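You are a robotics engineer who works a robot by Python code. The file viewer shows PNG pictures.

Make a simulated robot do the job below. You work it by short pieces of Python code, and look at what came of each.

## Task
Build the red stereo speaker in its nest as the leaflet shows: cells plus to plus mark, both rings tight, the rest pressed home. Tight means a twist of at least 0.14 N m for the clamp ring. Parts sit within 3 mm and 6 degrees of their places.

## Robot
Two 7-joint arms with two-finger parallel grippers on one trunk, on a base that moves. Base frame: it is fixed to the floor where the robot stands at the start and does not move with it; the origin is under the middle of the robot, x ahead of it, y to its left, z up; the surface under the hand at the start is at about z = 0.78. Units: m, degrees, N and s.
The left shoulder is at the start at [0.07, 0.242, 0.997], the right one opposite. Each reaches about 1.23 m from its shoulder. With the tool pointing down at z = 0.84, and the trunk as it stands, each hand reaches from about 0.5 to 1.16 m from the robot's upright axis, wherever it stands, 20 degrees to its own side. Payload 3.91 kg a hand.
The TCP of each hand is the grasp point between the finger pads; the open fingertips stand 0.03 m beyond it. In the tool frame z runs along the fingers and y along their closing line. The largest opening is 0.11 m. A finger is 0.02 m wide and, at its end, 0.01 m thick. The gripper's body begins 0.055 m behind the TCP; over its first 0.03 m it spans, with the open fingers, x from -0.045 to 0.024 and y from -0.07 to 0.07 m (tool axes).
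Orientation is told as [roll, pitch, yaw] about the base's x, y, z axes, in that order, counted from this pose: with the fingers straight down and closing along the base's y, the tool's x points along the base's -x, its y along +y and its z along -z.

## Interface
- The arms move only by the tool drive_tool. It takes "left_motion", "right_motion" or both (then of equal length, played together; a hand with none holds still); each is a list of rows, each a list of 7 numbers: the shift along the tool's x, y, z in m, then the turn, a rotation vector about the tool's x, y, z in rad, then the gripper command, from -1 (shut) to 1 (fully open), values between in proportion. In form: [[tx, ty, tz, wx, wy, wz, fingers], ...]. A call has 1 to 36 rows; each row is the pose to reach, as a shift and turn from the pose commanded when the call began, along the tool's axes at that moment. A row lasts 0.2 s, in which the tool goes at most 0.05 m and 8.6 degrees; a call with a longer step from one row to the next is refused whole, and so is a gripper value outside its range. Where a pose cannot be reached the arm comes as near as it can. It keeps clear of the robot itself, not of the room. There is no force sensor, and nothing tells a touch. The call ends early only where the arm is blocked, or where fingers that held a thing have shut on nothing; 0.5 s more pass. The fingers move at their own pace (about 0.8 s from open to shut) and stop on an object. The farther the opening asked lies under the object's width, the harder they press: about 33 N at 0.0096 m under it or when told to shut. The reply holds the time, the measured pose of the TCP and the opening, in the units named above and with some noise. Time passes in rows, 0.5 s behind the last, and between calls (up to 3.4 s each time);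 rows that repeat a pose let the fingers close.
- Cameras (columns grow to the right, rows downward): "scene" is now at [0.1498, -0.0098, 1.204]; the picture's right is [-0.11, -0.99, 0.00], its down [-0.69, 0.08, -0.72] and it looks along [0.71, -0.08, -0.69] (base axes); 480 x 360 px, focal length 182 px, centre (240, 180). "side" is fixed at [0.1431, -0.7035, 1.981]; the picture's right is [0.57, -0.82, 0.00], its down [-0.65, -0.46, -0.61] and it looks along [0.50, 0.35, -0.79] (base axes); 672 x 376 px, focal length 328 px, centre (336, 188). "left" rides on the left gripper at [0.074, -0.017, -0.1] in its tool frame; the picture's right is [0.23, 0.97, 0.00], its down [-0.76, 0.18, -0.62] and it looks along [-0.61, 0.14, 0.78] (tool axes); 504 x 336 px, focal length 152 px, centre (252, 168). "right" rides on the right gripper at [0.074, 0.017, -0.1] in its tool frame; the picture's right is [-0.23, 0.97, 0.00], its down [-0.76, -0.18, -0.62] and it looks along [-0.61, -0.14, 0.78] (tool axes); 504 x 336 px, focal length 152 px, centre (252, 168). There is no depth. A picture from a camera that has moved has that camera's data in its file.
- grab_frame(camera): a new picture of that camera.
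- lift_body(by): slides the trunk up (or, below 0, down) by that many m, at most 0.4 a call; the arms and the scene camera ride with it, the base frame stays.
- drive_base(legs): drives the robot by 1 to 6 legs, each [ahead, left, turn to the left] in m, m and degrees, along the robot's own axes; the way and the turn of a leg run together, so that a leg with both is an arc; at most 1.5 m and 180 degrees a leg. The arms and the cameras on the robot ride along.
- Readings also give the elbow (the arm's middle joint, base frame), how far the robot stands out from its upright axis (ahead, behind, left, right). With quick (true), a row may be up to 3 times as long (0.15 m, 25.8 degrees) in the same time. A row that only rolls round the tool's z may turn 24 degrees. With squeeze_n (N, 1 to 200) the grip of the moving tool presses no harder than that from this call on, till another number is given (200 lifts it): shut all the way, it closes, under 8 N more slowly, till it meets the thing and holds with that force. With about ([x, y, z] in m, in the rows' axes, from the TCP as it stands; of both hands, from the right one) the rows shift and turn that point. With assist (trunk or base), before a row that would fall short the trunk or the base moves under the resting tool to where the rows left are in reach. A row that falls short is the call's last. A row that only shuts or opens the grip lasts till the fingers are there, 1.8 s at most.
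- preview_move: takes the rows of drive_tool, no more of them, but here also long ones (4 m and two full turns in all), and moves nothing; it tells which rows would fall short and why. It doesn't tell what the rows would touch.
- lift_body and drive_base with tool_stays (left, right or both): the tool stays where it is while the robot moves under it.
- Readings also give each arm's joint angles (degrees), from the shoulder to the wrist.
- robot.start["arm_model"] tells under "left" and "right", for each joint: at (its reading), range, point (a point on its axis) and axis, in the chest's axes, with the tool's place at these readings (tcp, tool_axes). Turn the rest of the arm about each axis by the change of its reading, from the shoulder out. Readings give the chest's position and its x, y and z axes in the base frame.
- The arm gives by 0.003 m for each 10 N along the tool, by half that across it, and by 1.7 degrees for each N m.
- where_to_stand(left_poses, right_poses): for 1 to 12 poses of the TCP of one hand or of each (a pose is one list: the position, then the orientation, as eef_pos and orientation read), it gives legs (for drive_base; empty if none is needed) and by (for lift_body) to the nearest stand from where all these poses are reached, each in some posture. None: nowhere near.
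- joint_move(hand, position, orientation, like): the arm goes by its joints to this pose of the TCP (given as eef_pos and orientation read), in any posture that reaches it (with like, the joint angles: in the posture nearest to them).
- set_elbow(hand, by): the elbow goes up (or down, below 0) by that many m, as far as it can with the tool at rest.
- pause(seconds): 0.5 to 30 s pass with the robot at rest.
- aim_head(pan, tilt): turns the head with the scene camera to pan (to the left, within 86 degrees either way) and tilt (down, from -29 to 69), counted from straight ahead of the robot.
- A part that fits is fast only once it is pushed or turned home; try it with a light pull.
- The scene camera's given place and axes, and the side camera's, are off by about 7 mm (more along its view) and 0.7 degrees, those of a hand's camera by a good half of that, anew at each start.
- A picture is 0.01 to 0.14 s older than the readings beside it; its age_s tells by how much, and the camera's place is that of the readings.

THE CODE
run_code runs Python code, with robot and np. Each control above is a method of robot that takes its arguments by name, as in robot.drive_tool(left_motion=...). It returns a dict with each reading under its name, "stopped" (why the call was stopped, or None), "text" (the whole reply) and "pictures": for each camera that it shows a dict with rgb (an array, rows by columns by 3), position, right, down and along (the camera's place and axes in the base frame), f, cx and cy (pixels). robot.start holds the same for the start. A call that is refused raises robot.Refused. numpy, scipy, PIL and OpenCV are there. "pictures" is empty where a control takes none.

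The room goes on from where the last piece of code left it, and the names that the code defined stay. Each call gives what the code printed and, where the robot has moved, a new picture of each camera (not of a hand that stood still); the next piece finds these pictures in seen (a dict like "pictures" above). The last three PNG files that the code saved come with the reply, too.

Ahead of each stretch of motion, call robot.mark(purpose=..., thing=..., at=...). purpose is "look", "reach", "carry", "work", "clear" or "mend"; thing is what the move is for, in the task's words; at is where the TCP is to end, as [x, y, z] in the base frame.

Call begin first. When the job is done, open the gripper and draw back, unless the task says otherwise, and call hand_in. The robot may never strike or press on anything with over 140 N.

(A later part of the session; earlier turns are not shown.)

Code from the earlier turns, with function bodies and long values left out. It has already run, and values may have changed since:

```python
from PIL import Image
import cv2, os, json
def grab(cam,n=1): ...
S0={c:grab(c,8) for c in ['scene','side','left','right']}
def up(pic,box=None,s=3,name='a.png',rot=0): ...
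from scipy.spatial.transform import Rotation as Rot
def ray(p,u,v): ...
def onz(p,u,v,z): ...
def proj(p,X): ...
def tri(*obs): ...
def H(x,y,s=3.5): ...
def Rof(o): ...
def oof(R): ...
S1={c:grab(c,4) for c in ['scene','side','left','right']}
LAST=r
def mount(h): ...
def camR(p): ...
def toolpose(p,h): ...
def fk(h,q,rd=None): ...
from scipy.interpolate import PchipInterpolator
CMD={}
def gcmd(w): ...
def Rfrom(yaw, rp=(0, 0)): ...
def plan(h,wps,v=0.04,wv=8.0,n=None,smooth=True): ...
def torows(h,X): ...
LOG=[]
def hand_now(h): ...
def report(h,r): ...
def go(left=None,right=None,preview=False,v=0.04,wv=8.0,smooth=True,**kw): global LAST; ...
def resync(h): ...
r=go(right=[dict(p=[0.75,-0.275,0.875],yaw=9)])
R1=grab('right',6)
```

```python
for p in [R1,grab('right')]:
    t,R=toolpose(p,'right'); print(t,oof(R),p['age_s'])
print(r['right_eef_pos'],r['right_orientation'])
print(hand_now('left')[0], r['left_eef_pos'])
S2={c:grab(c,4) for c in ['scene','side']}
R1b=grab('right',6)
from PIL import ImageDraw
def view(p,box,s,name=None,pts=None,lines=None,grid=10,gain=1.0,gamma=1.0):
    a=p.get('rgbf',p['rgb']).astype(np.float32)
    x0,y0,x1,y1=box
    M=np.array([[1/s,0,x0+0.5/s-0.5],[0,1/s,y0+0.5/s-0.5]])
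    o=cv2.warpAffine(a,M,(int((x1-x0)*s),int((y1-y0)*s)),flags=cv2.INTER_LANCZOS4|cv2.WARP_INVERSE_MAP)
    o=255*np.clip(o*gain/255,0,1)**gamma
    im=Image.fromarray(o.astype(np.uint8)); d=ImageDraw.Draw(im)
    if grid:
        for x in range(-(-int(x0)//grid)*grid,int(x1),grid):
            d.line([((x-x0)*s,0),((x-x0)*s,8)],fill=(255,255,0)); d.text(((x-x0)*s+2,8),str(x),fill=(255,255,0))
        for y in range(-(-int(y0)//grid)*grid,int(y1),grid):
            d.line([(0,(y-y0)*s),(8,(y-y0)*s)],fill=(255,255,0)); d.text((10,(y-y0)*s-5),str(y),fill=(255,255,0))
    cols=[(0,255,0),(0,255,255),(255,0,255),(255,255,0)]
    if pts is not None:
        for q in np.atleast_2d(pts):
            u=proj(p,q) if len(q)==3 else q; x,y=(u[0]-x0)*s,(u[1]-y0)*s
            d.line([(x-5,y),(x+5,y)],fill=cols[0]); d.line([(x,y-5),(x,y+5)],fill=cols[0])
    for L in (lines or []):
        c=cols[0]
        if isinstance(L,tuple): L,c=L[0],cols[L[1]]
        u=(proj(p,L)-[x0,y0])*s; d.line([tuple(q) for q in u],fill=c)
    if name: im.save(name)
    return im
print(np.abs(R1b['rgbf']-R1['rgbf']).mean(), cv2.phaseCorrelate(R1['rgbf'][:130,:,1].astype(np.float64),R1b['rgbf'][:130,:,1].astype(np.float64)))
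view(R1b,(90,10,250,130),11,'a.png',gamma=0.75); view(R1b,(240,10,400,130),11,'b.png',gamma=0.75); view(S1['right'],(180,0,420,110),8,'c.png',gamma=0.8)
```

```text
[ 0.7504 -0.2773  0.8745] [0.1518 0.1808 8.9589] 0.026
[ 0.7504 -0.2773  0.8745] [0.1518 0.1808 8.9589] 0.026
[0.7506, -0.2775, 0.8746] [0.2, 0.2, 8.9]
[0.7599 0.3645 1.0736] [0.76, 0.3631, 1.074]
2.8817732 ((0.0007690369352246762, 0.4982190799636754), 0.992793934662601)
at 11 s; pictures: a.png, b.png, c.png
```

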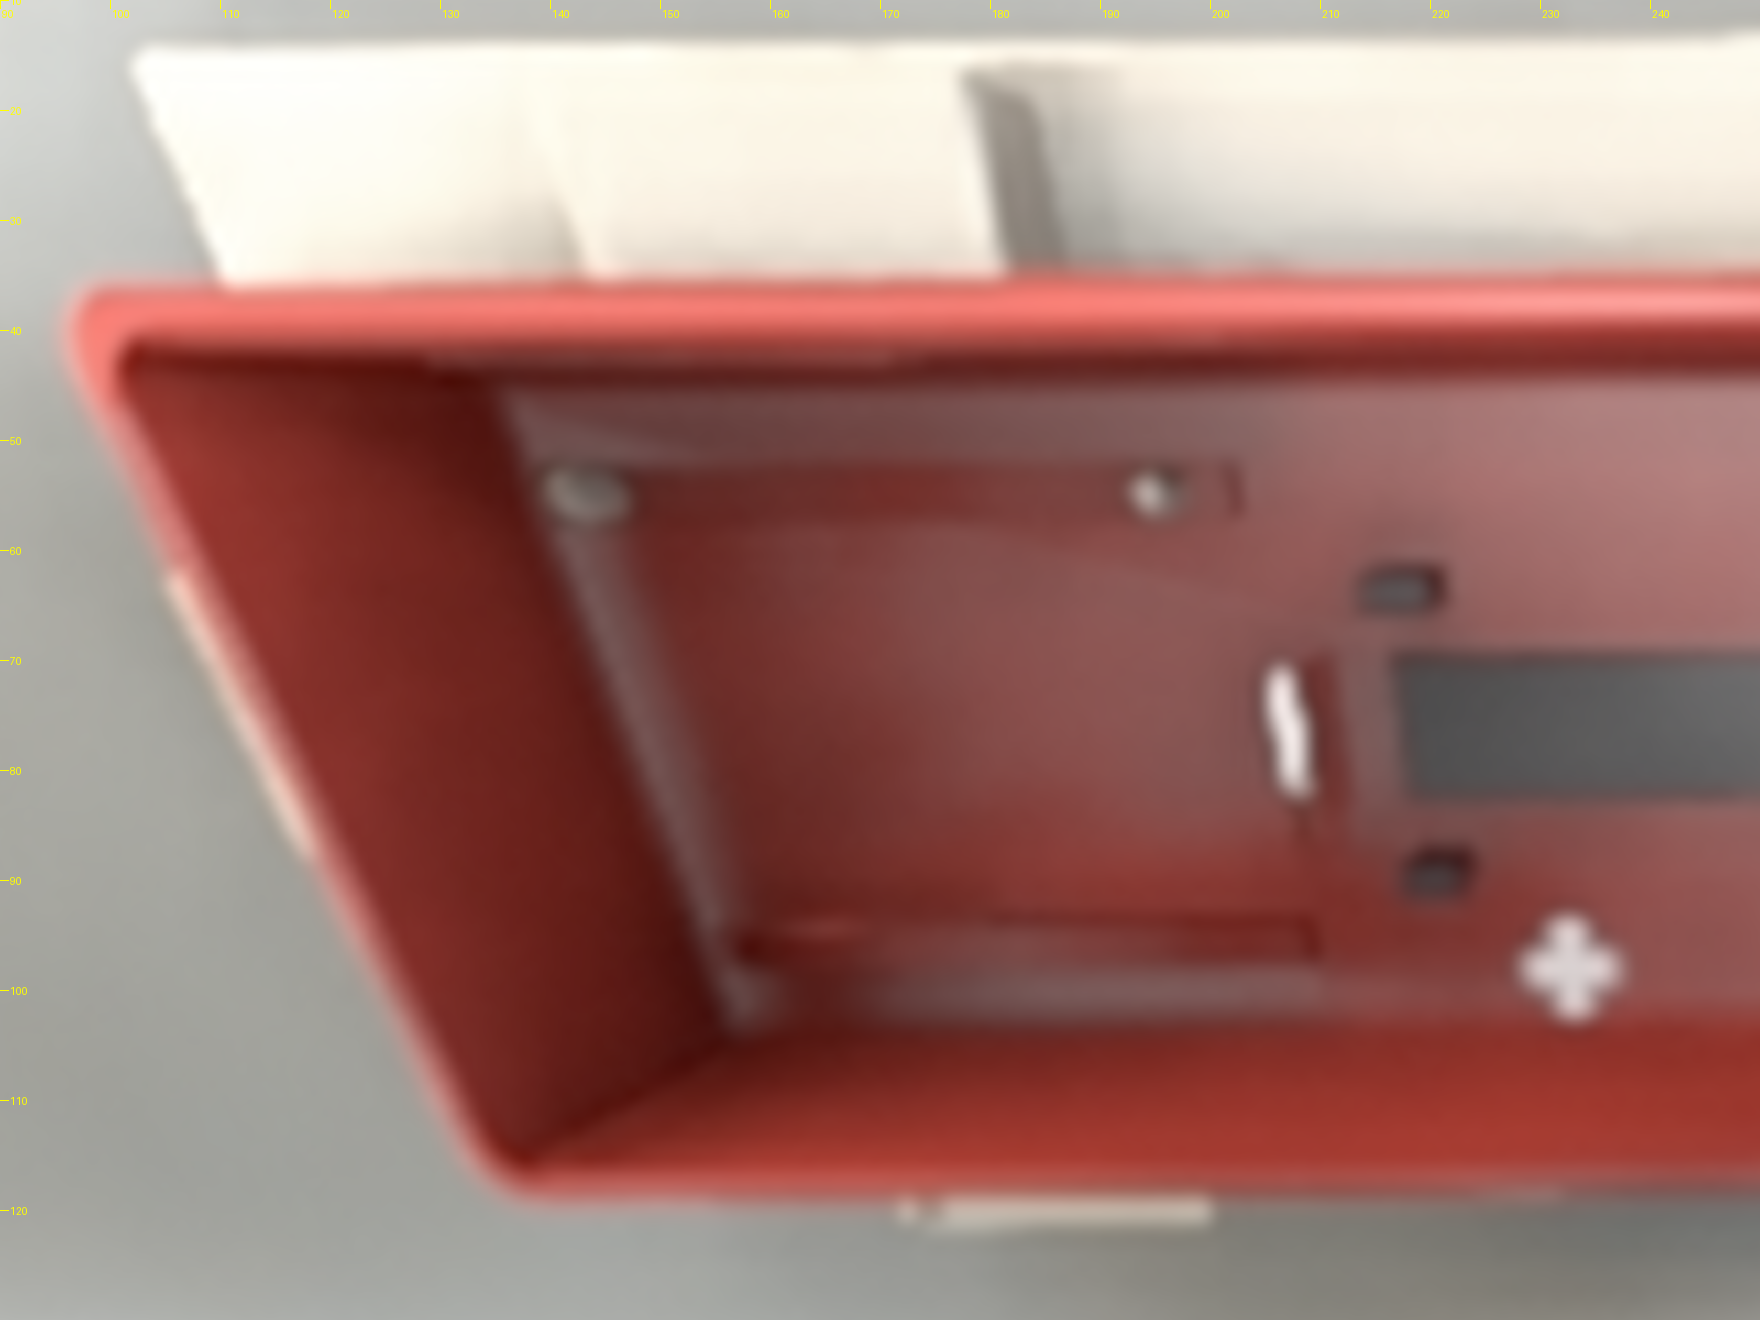

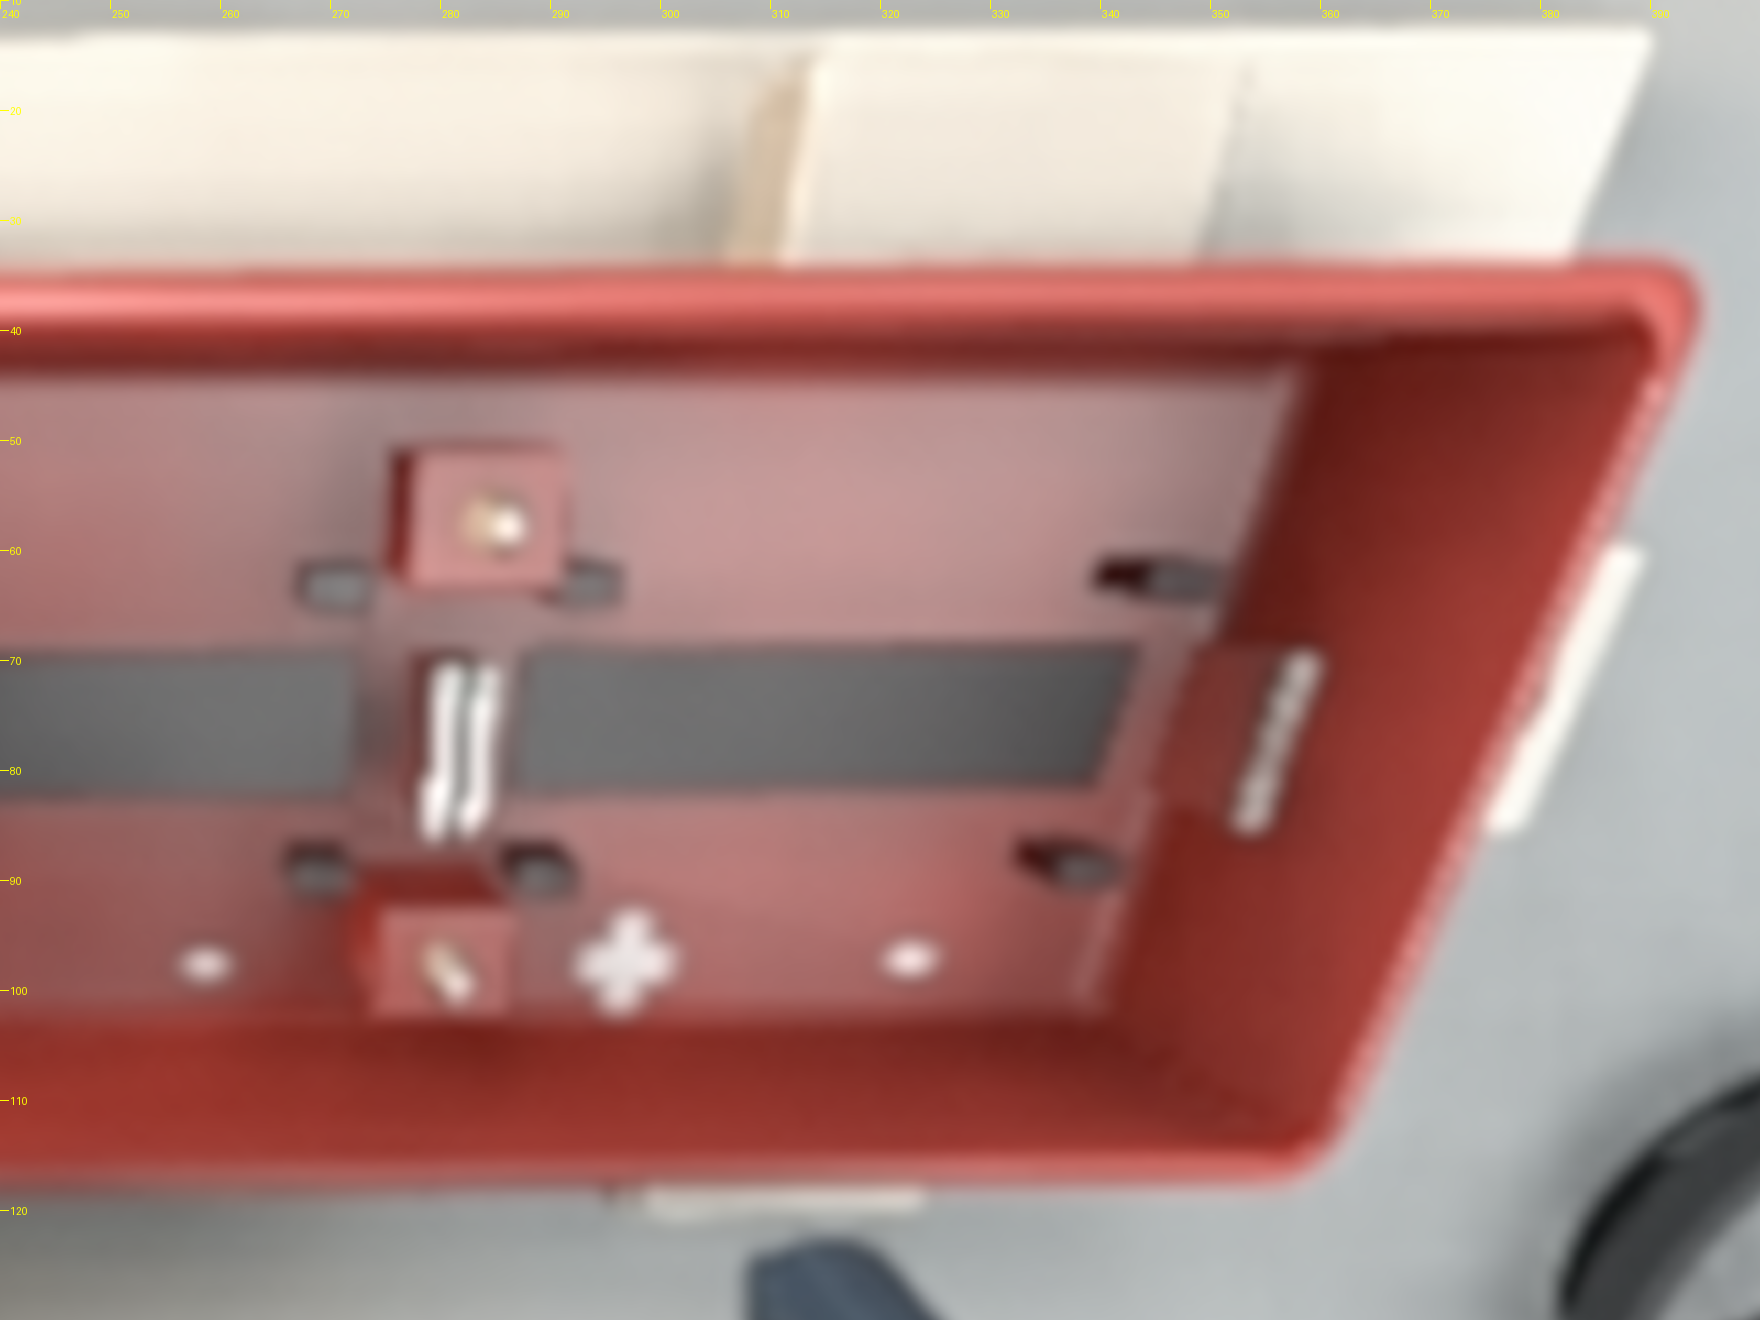

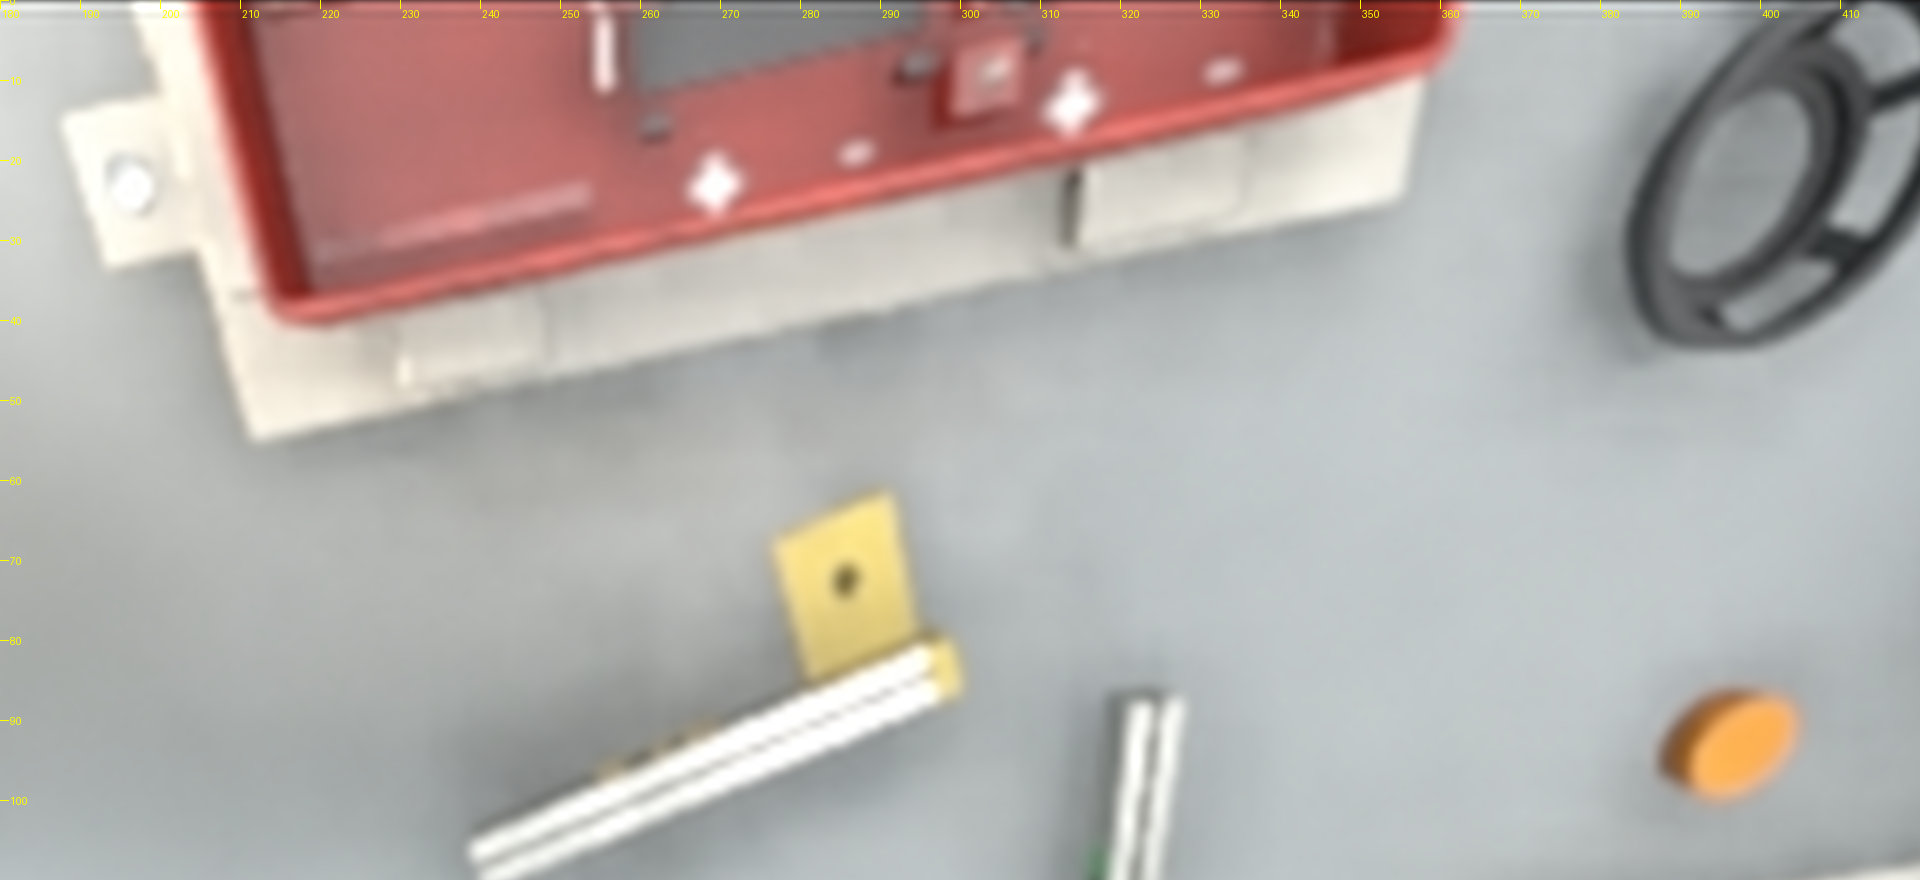

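```python
A=lambda x,y:(90+x/11,10+y/11); B=lambda x,y:(240+x/11,10+y/11); C=lambda x,y:(180+x/8,y/8)
r0=S1['right']
for n,a,c in [('plus2',A(1571,968),C(715,184)),('minus2',B(205,964),C(856,153)),('plus1',B(626,963),C(1072,104)),('minus1',B(910,959),C(1223,71)),('pinF',B(458,986),C(997,71)),('pad',A(1408,800),C(638,93)),('rim',A(505,1183),C(282,315)),('rim',B(1320,1170),C(1437,66))]:
    print(n,tri((R1b,*a),(r0,*c)))
for q in [A(1390,652),A(1408,800),B(357,650),B(352,797),B(524,648),B(510,796),B(1140,642),B(1095,788)]: print(onz(R1b,*q,0.783))
l0=S0['left']; D=lambda x,y:(360-x/11,170-y/11)
for a,b in [((797,497),(1068,415)),((838,665),(1120,565))]:
    a=onz(l0,*D(*a),0.79);b=onz(l0,*D(*b),0.79); print((a+b)/2,np.linalg.norm(a-b),np.degrees(np.arctan2(*(a-b)[1::-1])))
view(S2['side'],(455,235,560,376),9,'a.png'); view(S2['scene'],(280,130,440,250),10,'b.png')
```

```text
plus2 (array([ 0.7162, -0.2961,  0.7965]), array([0.0005, 0.0005]))
minus2 (array([ 0.718 , -0.2678,  0.7964]), array([0.0003, 0.0003]))
plus1 (array([ 0.7207, -0.2263,  0.7981]), array([0.0001, 0.0001]))
minus1 (array([ 0.7227, -0.1978,  0.7972]), array([0.0001, 0.0001]))
pinF (array([ 0.7148, -0.2472,  0.8237]), array([0.0003, 0.0003]))
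pad (array([ 0.7001, -0.3089,  0.7979]), array([0.0005, 0.0005]))
rim (array([ 0.7178, -0.3833,  0.8344]), array([0.0001, 0.0001]))
rim (array([ 0.7322, -0.1758,  0.8345]), array([0.0004, 0.0004]))
[ 0.69   -0.3107  0.783 ]
[ 0.7026 -0.3116  0.783 ]
[ 0.6942 -0.2513  0.783 ]
[ 0.7068 -0.2517  0.783 ]
[ 0.6953 -0.2352  0.783 ]
[ 0.7078 -0.2357  0.783 ]
[ 0.6991 -0.176   0.783 ]
[ 0.7115 -0.1768  0.783 ]
[0.8401 0.4415 0.79  ] 0.0675098440085426 121.43252047645957
[0.8057 0.4186 0.79  ] 0.06699338512229079 123.11472387120817
at 11 s; pictures: a.png, b.png
```

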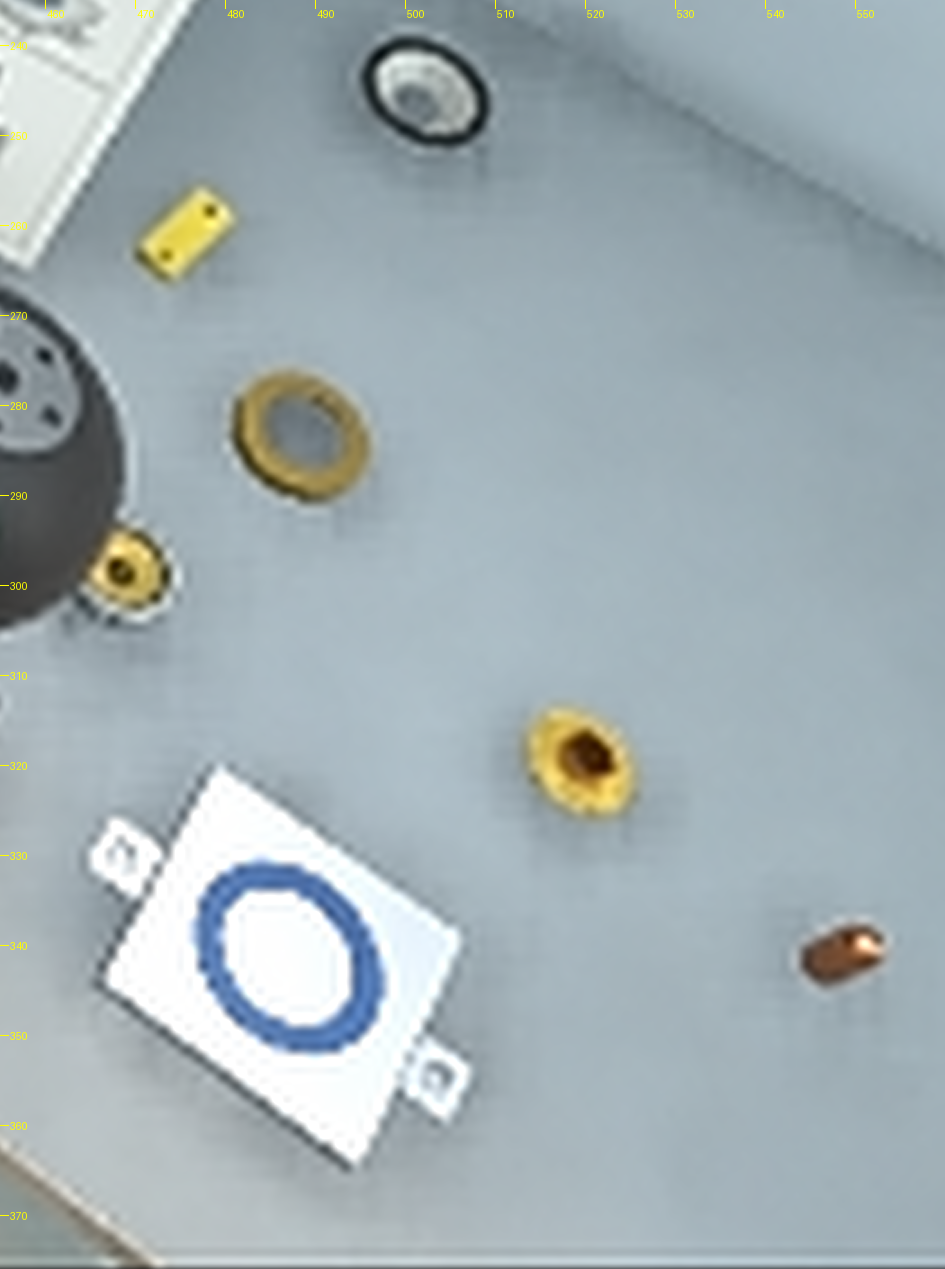

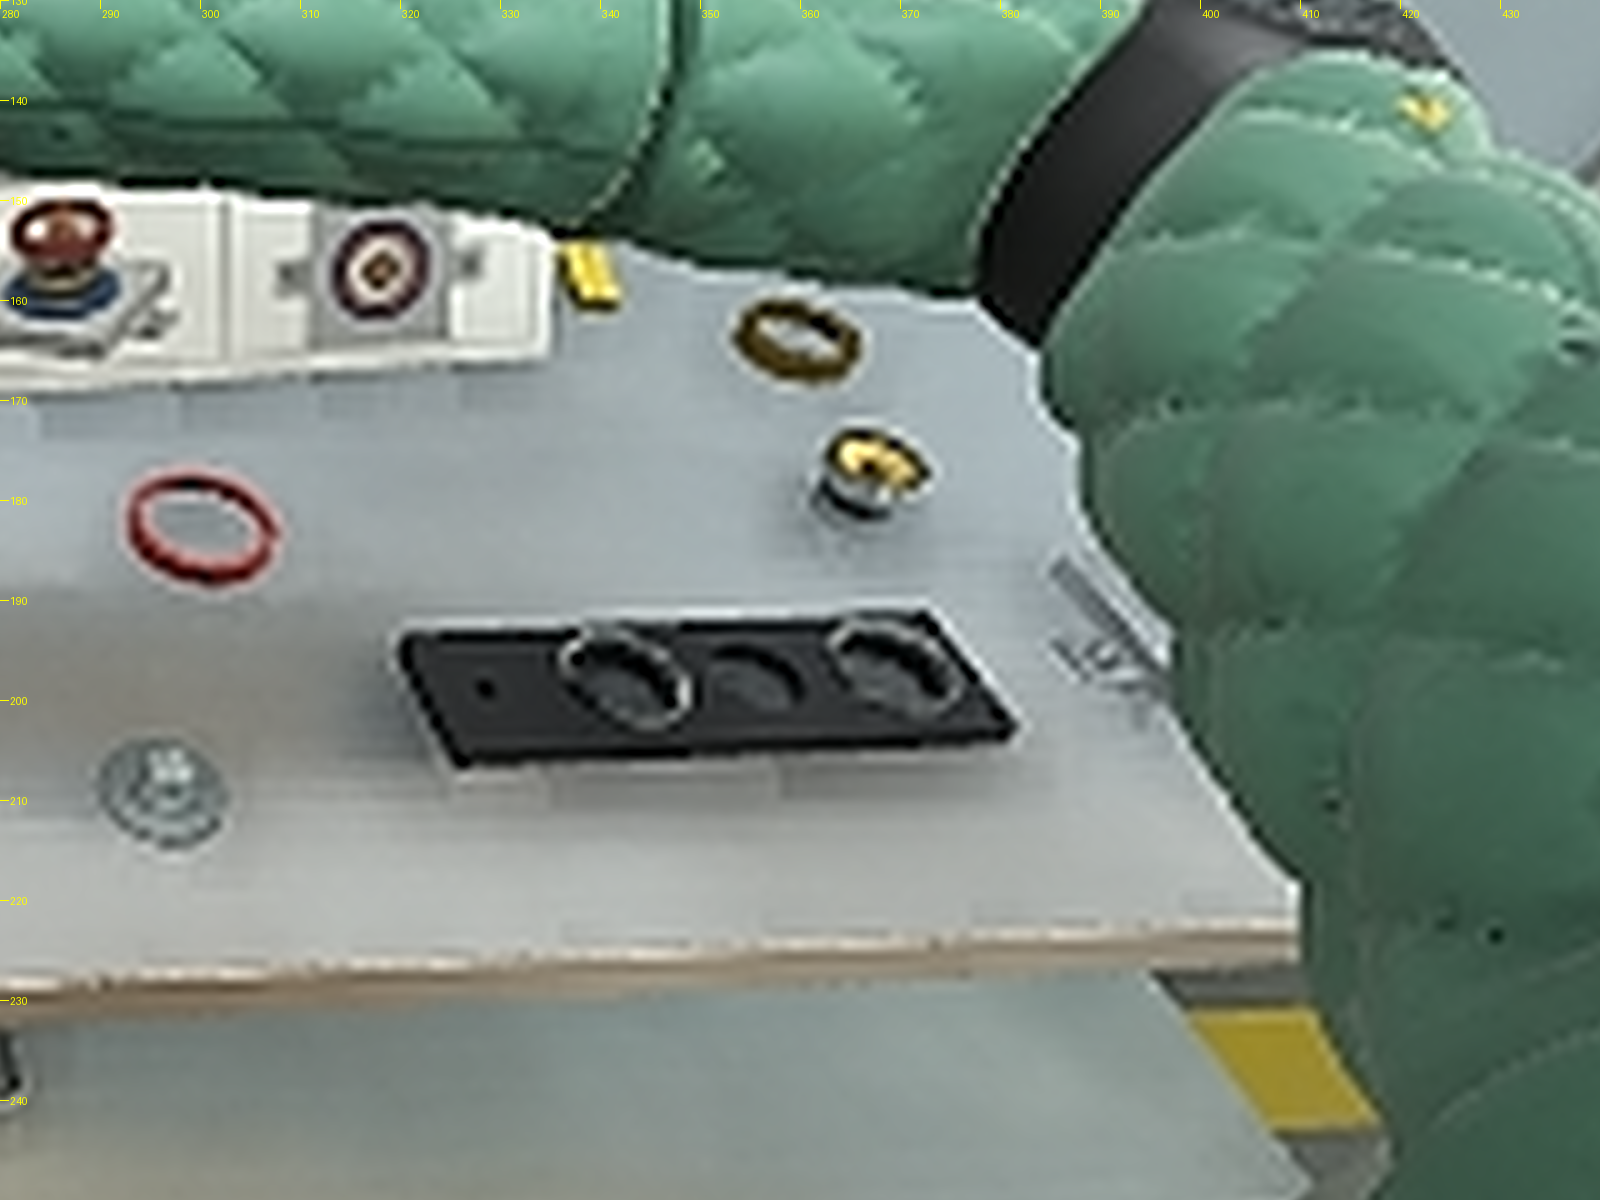

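```python
resync('right')
robot.mark(purpose='reach',thing='first cell (right hand: toward the yellow strap)',at=[0.806,0.419,0.89])
r=go(left=[dict(p=[0.806,0.419,0.89],yaw=123,w=0.032)],right=[dict(p=[0.765,-0.40,0.93],yaw=-3,w=0.09),dict(p=[0.84,-0.88,0.95],yaw=-45,w=0.04)])
L2=grab('left',6);R2=grab('right',6);S3={c:grab(c,4) for c in ['scene','side']}
view(L2,(0,0,504,336),3.5,'a.png',grid=20); view(R2,(0,0,504,336),3.5,'b.png',grid=20)
```

```text
resync right [ 0.7504 -0.2773  0.8745] [0.1518 0.1808 8.9589] was [ 0.75  -0.275  0.875]
left tcp [0.8035 0.4165 0.8932] err mm [-2.5 -2.5  3.2] read err [-2.1 -2.8  1.9] rot err [-0.09  0.28 -0.36] yaw 123.0 w 0.0332 
   q [85.3, 79.0, -87.9, 95.3, -91.0, 87.4, -41.0] elbow [0.3057, 0.5232, 1.1109] t 15.2
right tcp [ 0.8407 -0.8801  0.9539] err mm [ 0.7 -0.1  3.9] read err [-1.2  1.3  1.2] rot err [-0.19 -0.18  0.18] yaw -45.0 w 0.0399 
   q [79.2, 74.2, -73.6, 92.9, -92.7, 95.9, -117.0] elbow [0.3465, -0.9986, 1.096] t 15.2
at 15 s; pictures: scene, right, left, side, a.png, b.png
```

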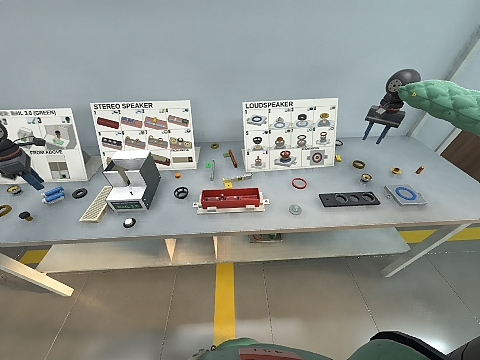

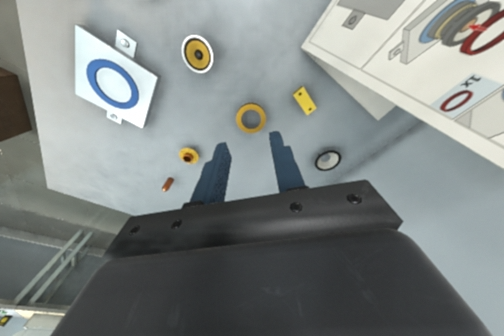

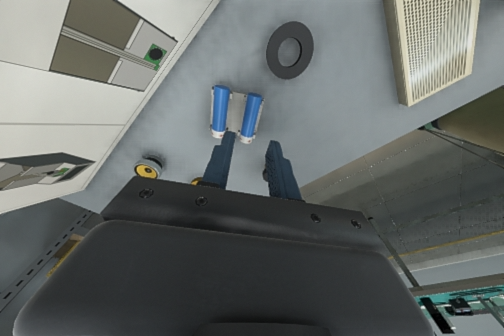

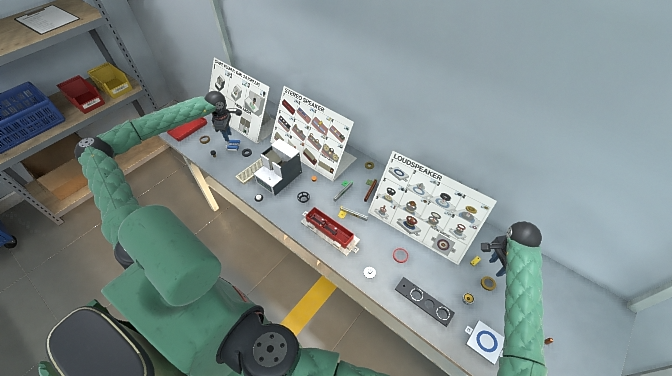

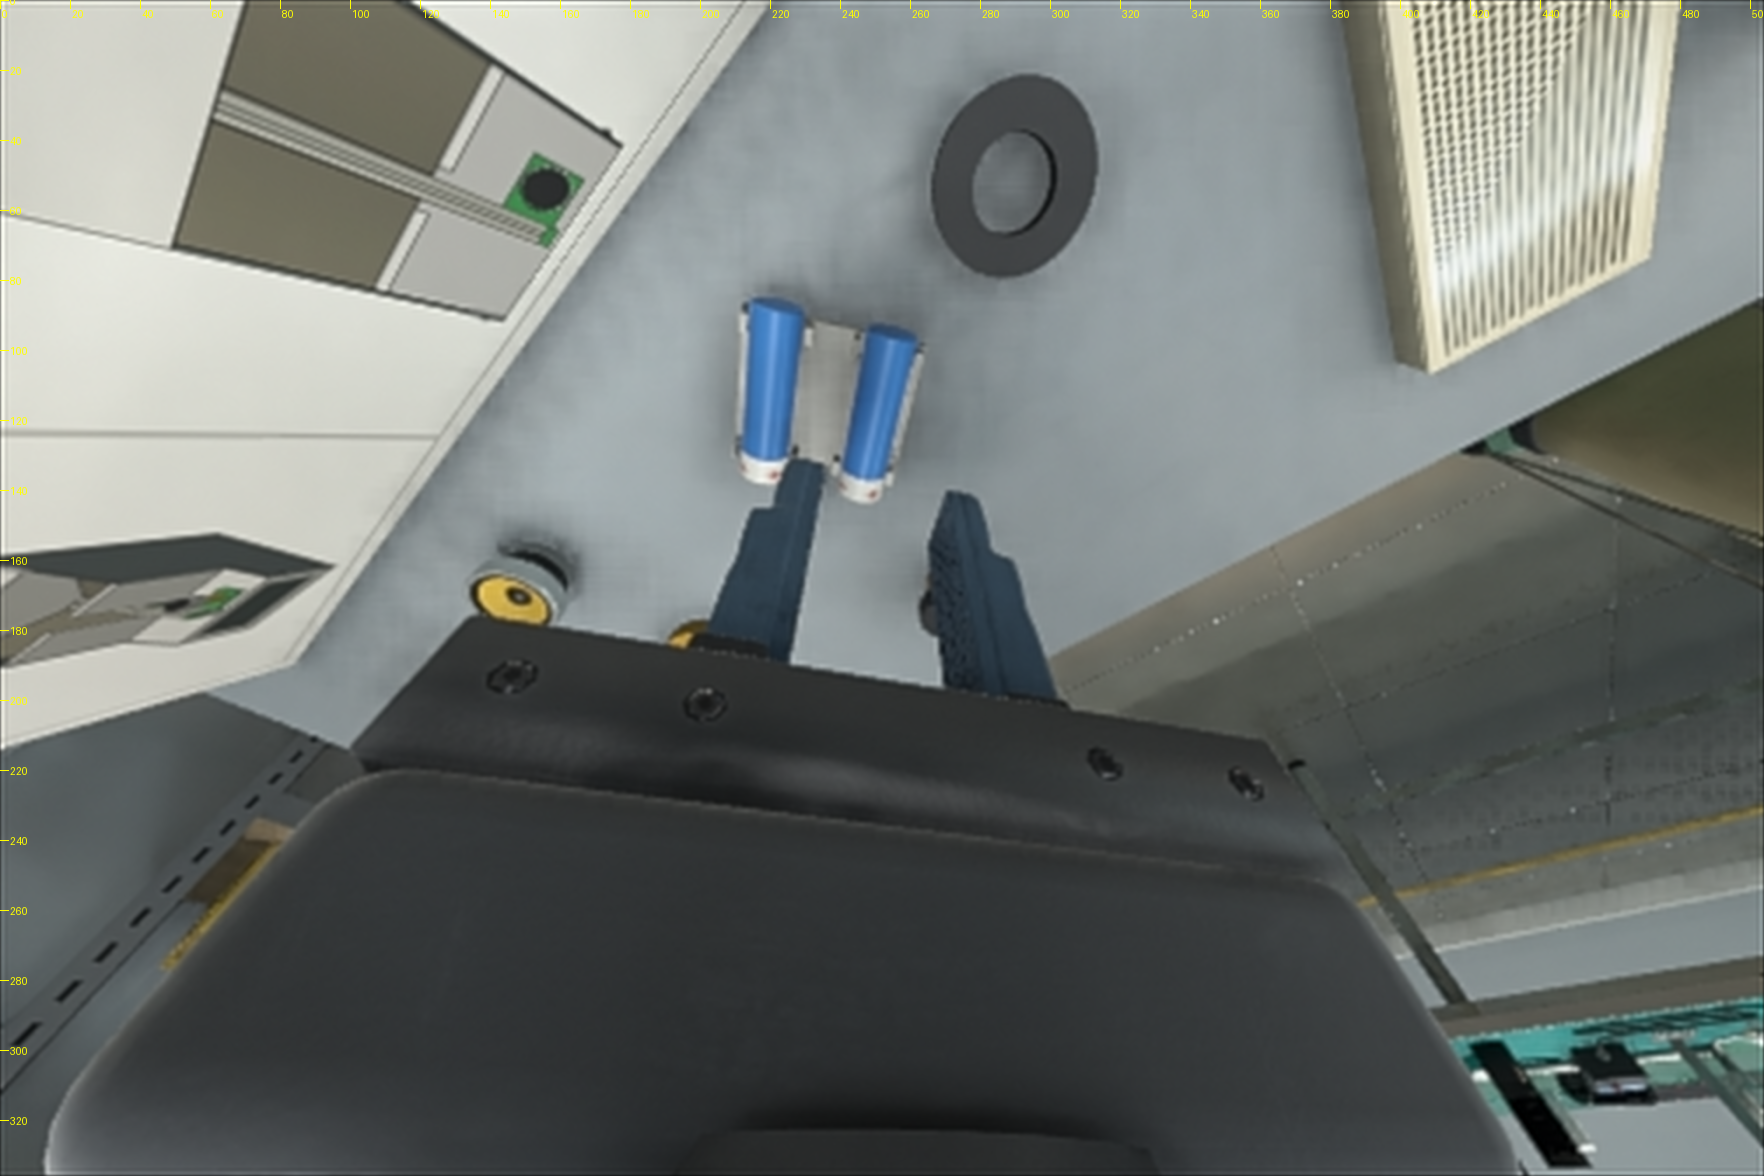

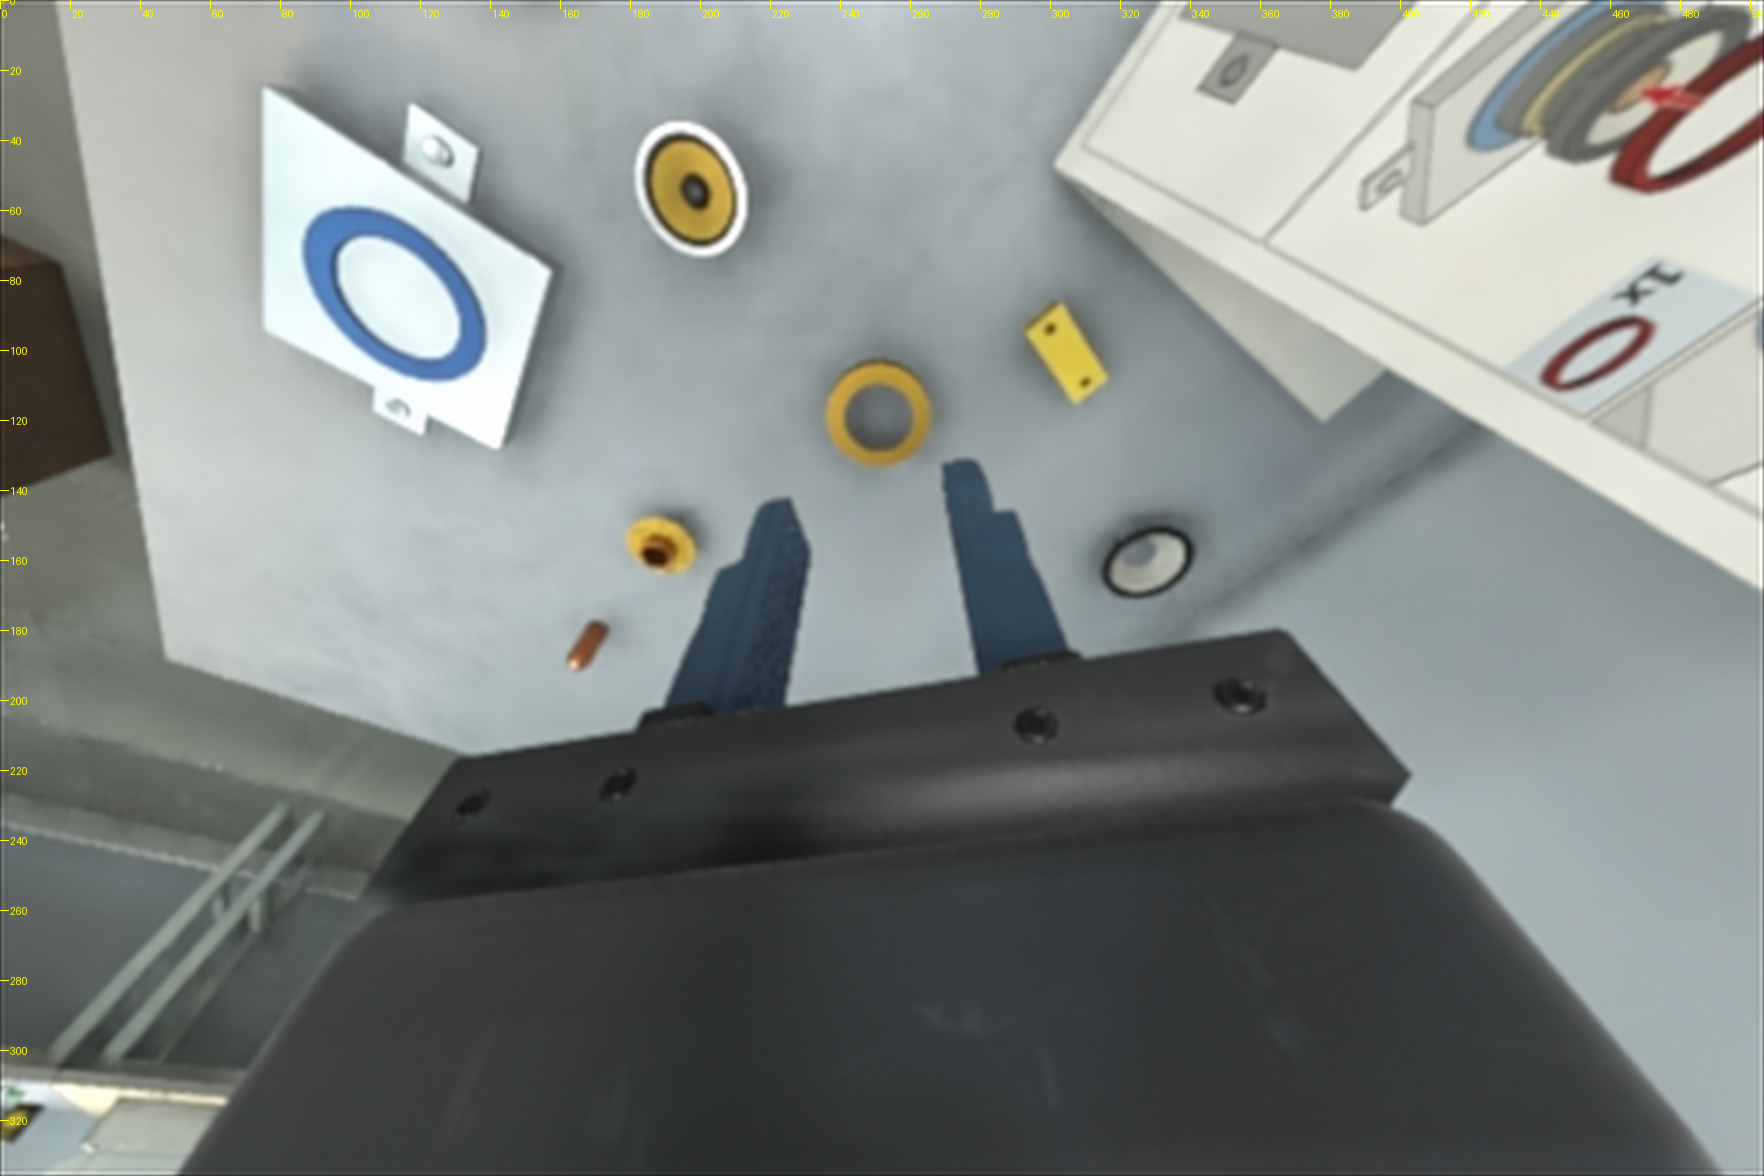

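```python
def ortho(p,c,size,z,res=0.001,ang=0,name=None,gamma=1.0,grid=0.05):
    # top view: up = +x (turned by ang), left = +y
    w,h=int(size[1]/res),int(size[0]/res)
    a=np.radians(ang); ex=np.array([np.cos(a),np.sin(a),0]); ey=np.array([-np.sin(a),np.cos(a),0])
    jj,ii=np.meshgrid(np.arange(w)+0.5,np.arange(h)+0.5)
    X=np.array([c[0],c[1],z])+((h/2-ii)*res)[...,None]*ex+((w/2-jj)*res)[...,None]*ey
    uv=proj(p,X).astype(np.float32)-0.5
    bad=((X-p['position'])@p['along'])<0.01; uv[bad]=-99
    o=cv2.remap(p.get('rgbf',p['rgb']).astype(np.float32),uv[...,0],uv[...,1],cv2.INTER_LANCZOS4)
    im=Image.fromarray((255*np.clip(o/255,0,1)**gamma).astype(np.uint8))
    if name: im.save(name)
    return im
ims=[ortho(p,(0.95,0.2),(0.7,1.35),0.775,0.0015) for p in [S0['left'],S0['right'],S3['side'],S3['scene'],S0['scene'],R1b]]
Image.fromarray(np.vstack([np.hstack([np.array(ims[i]),np.array(ims[i+1])]) for i in (0,2,4)])).save('a.png')
view(S3['scene'],(0,90,480,260),4,'b.png',grid=20)
view(R1b,(380,90,504,336),6,'c.png',grid=20)
```

```text
at 15 s; pictures: a.png, b.png, c.png
```

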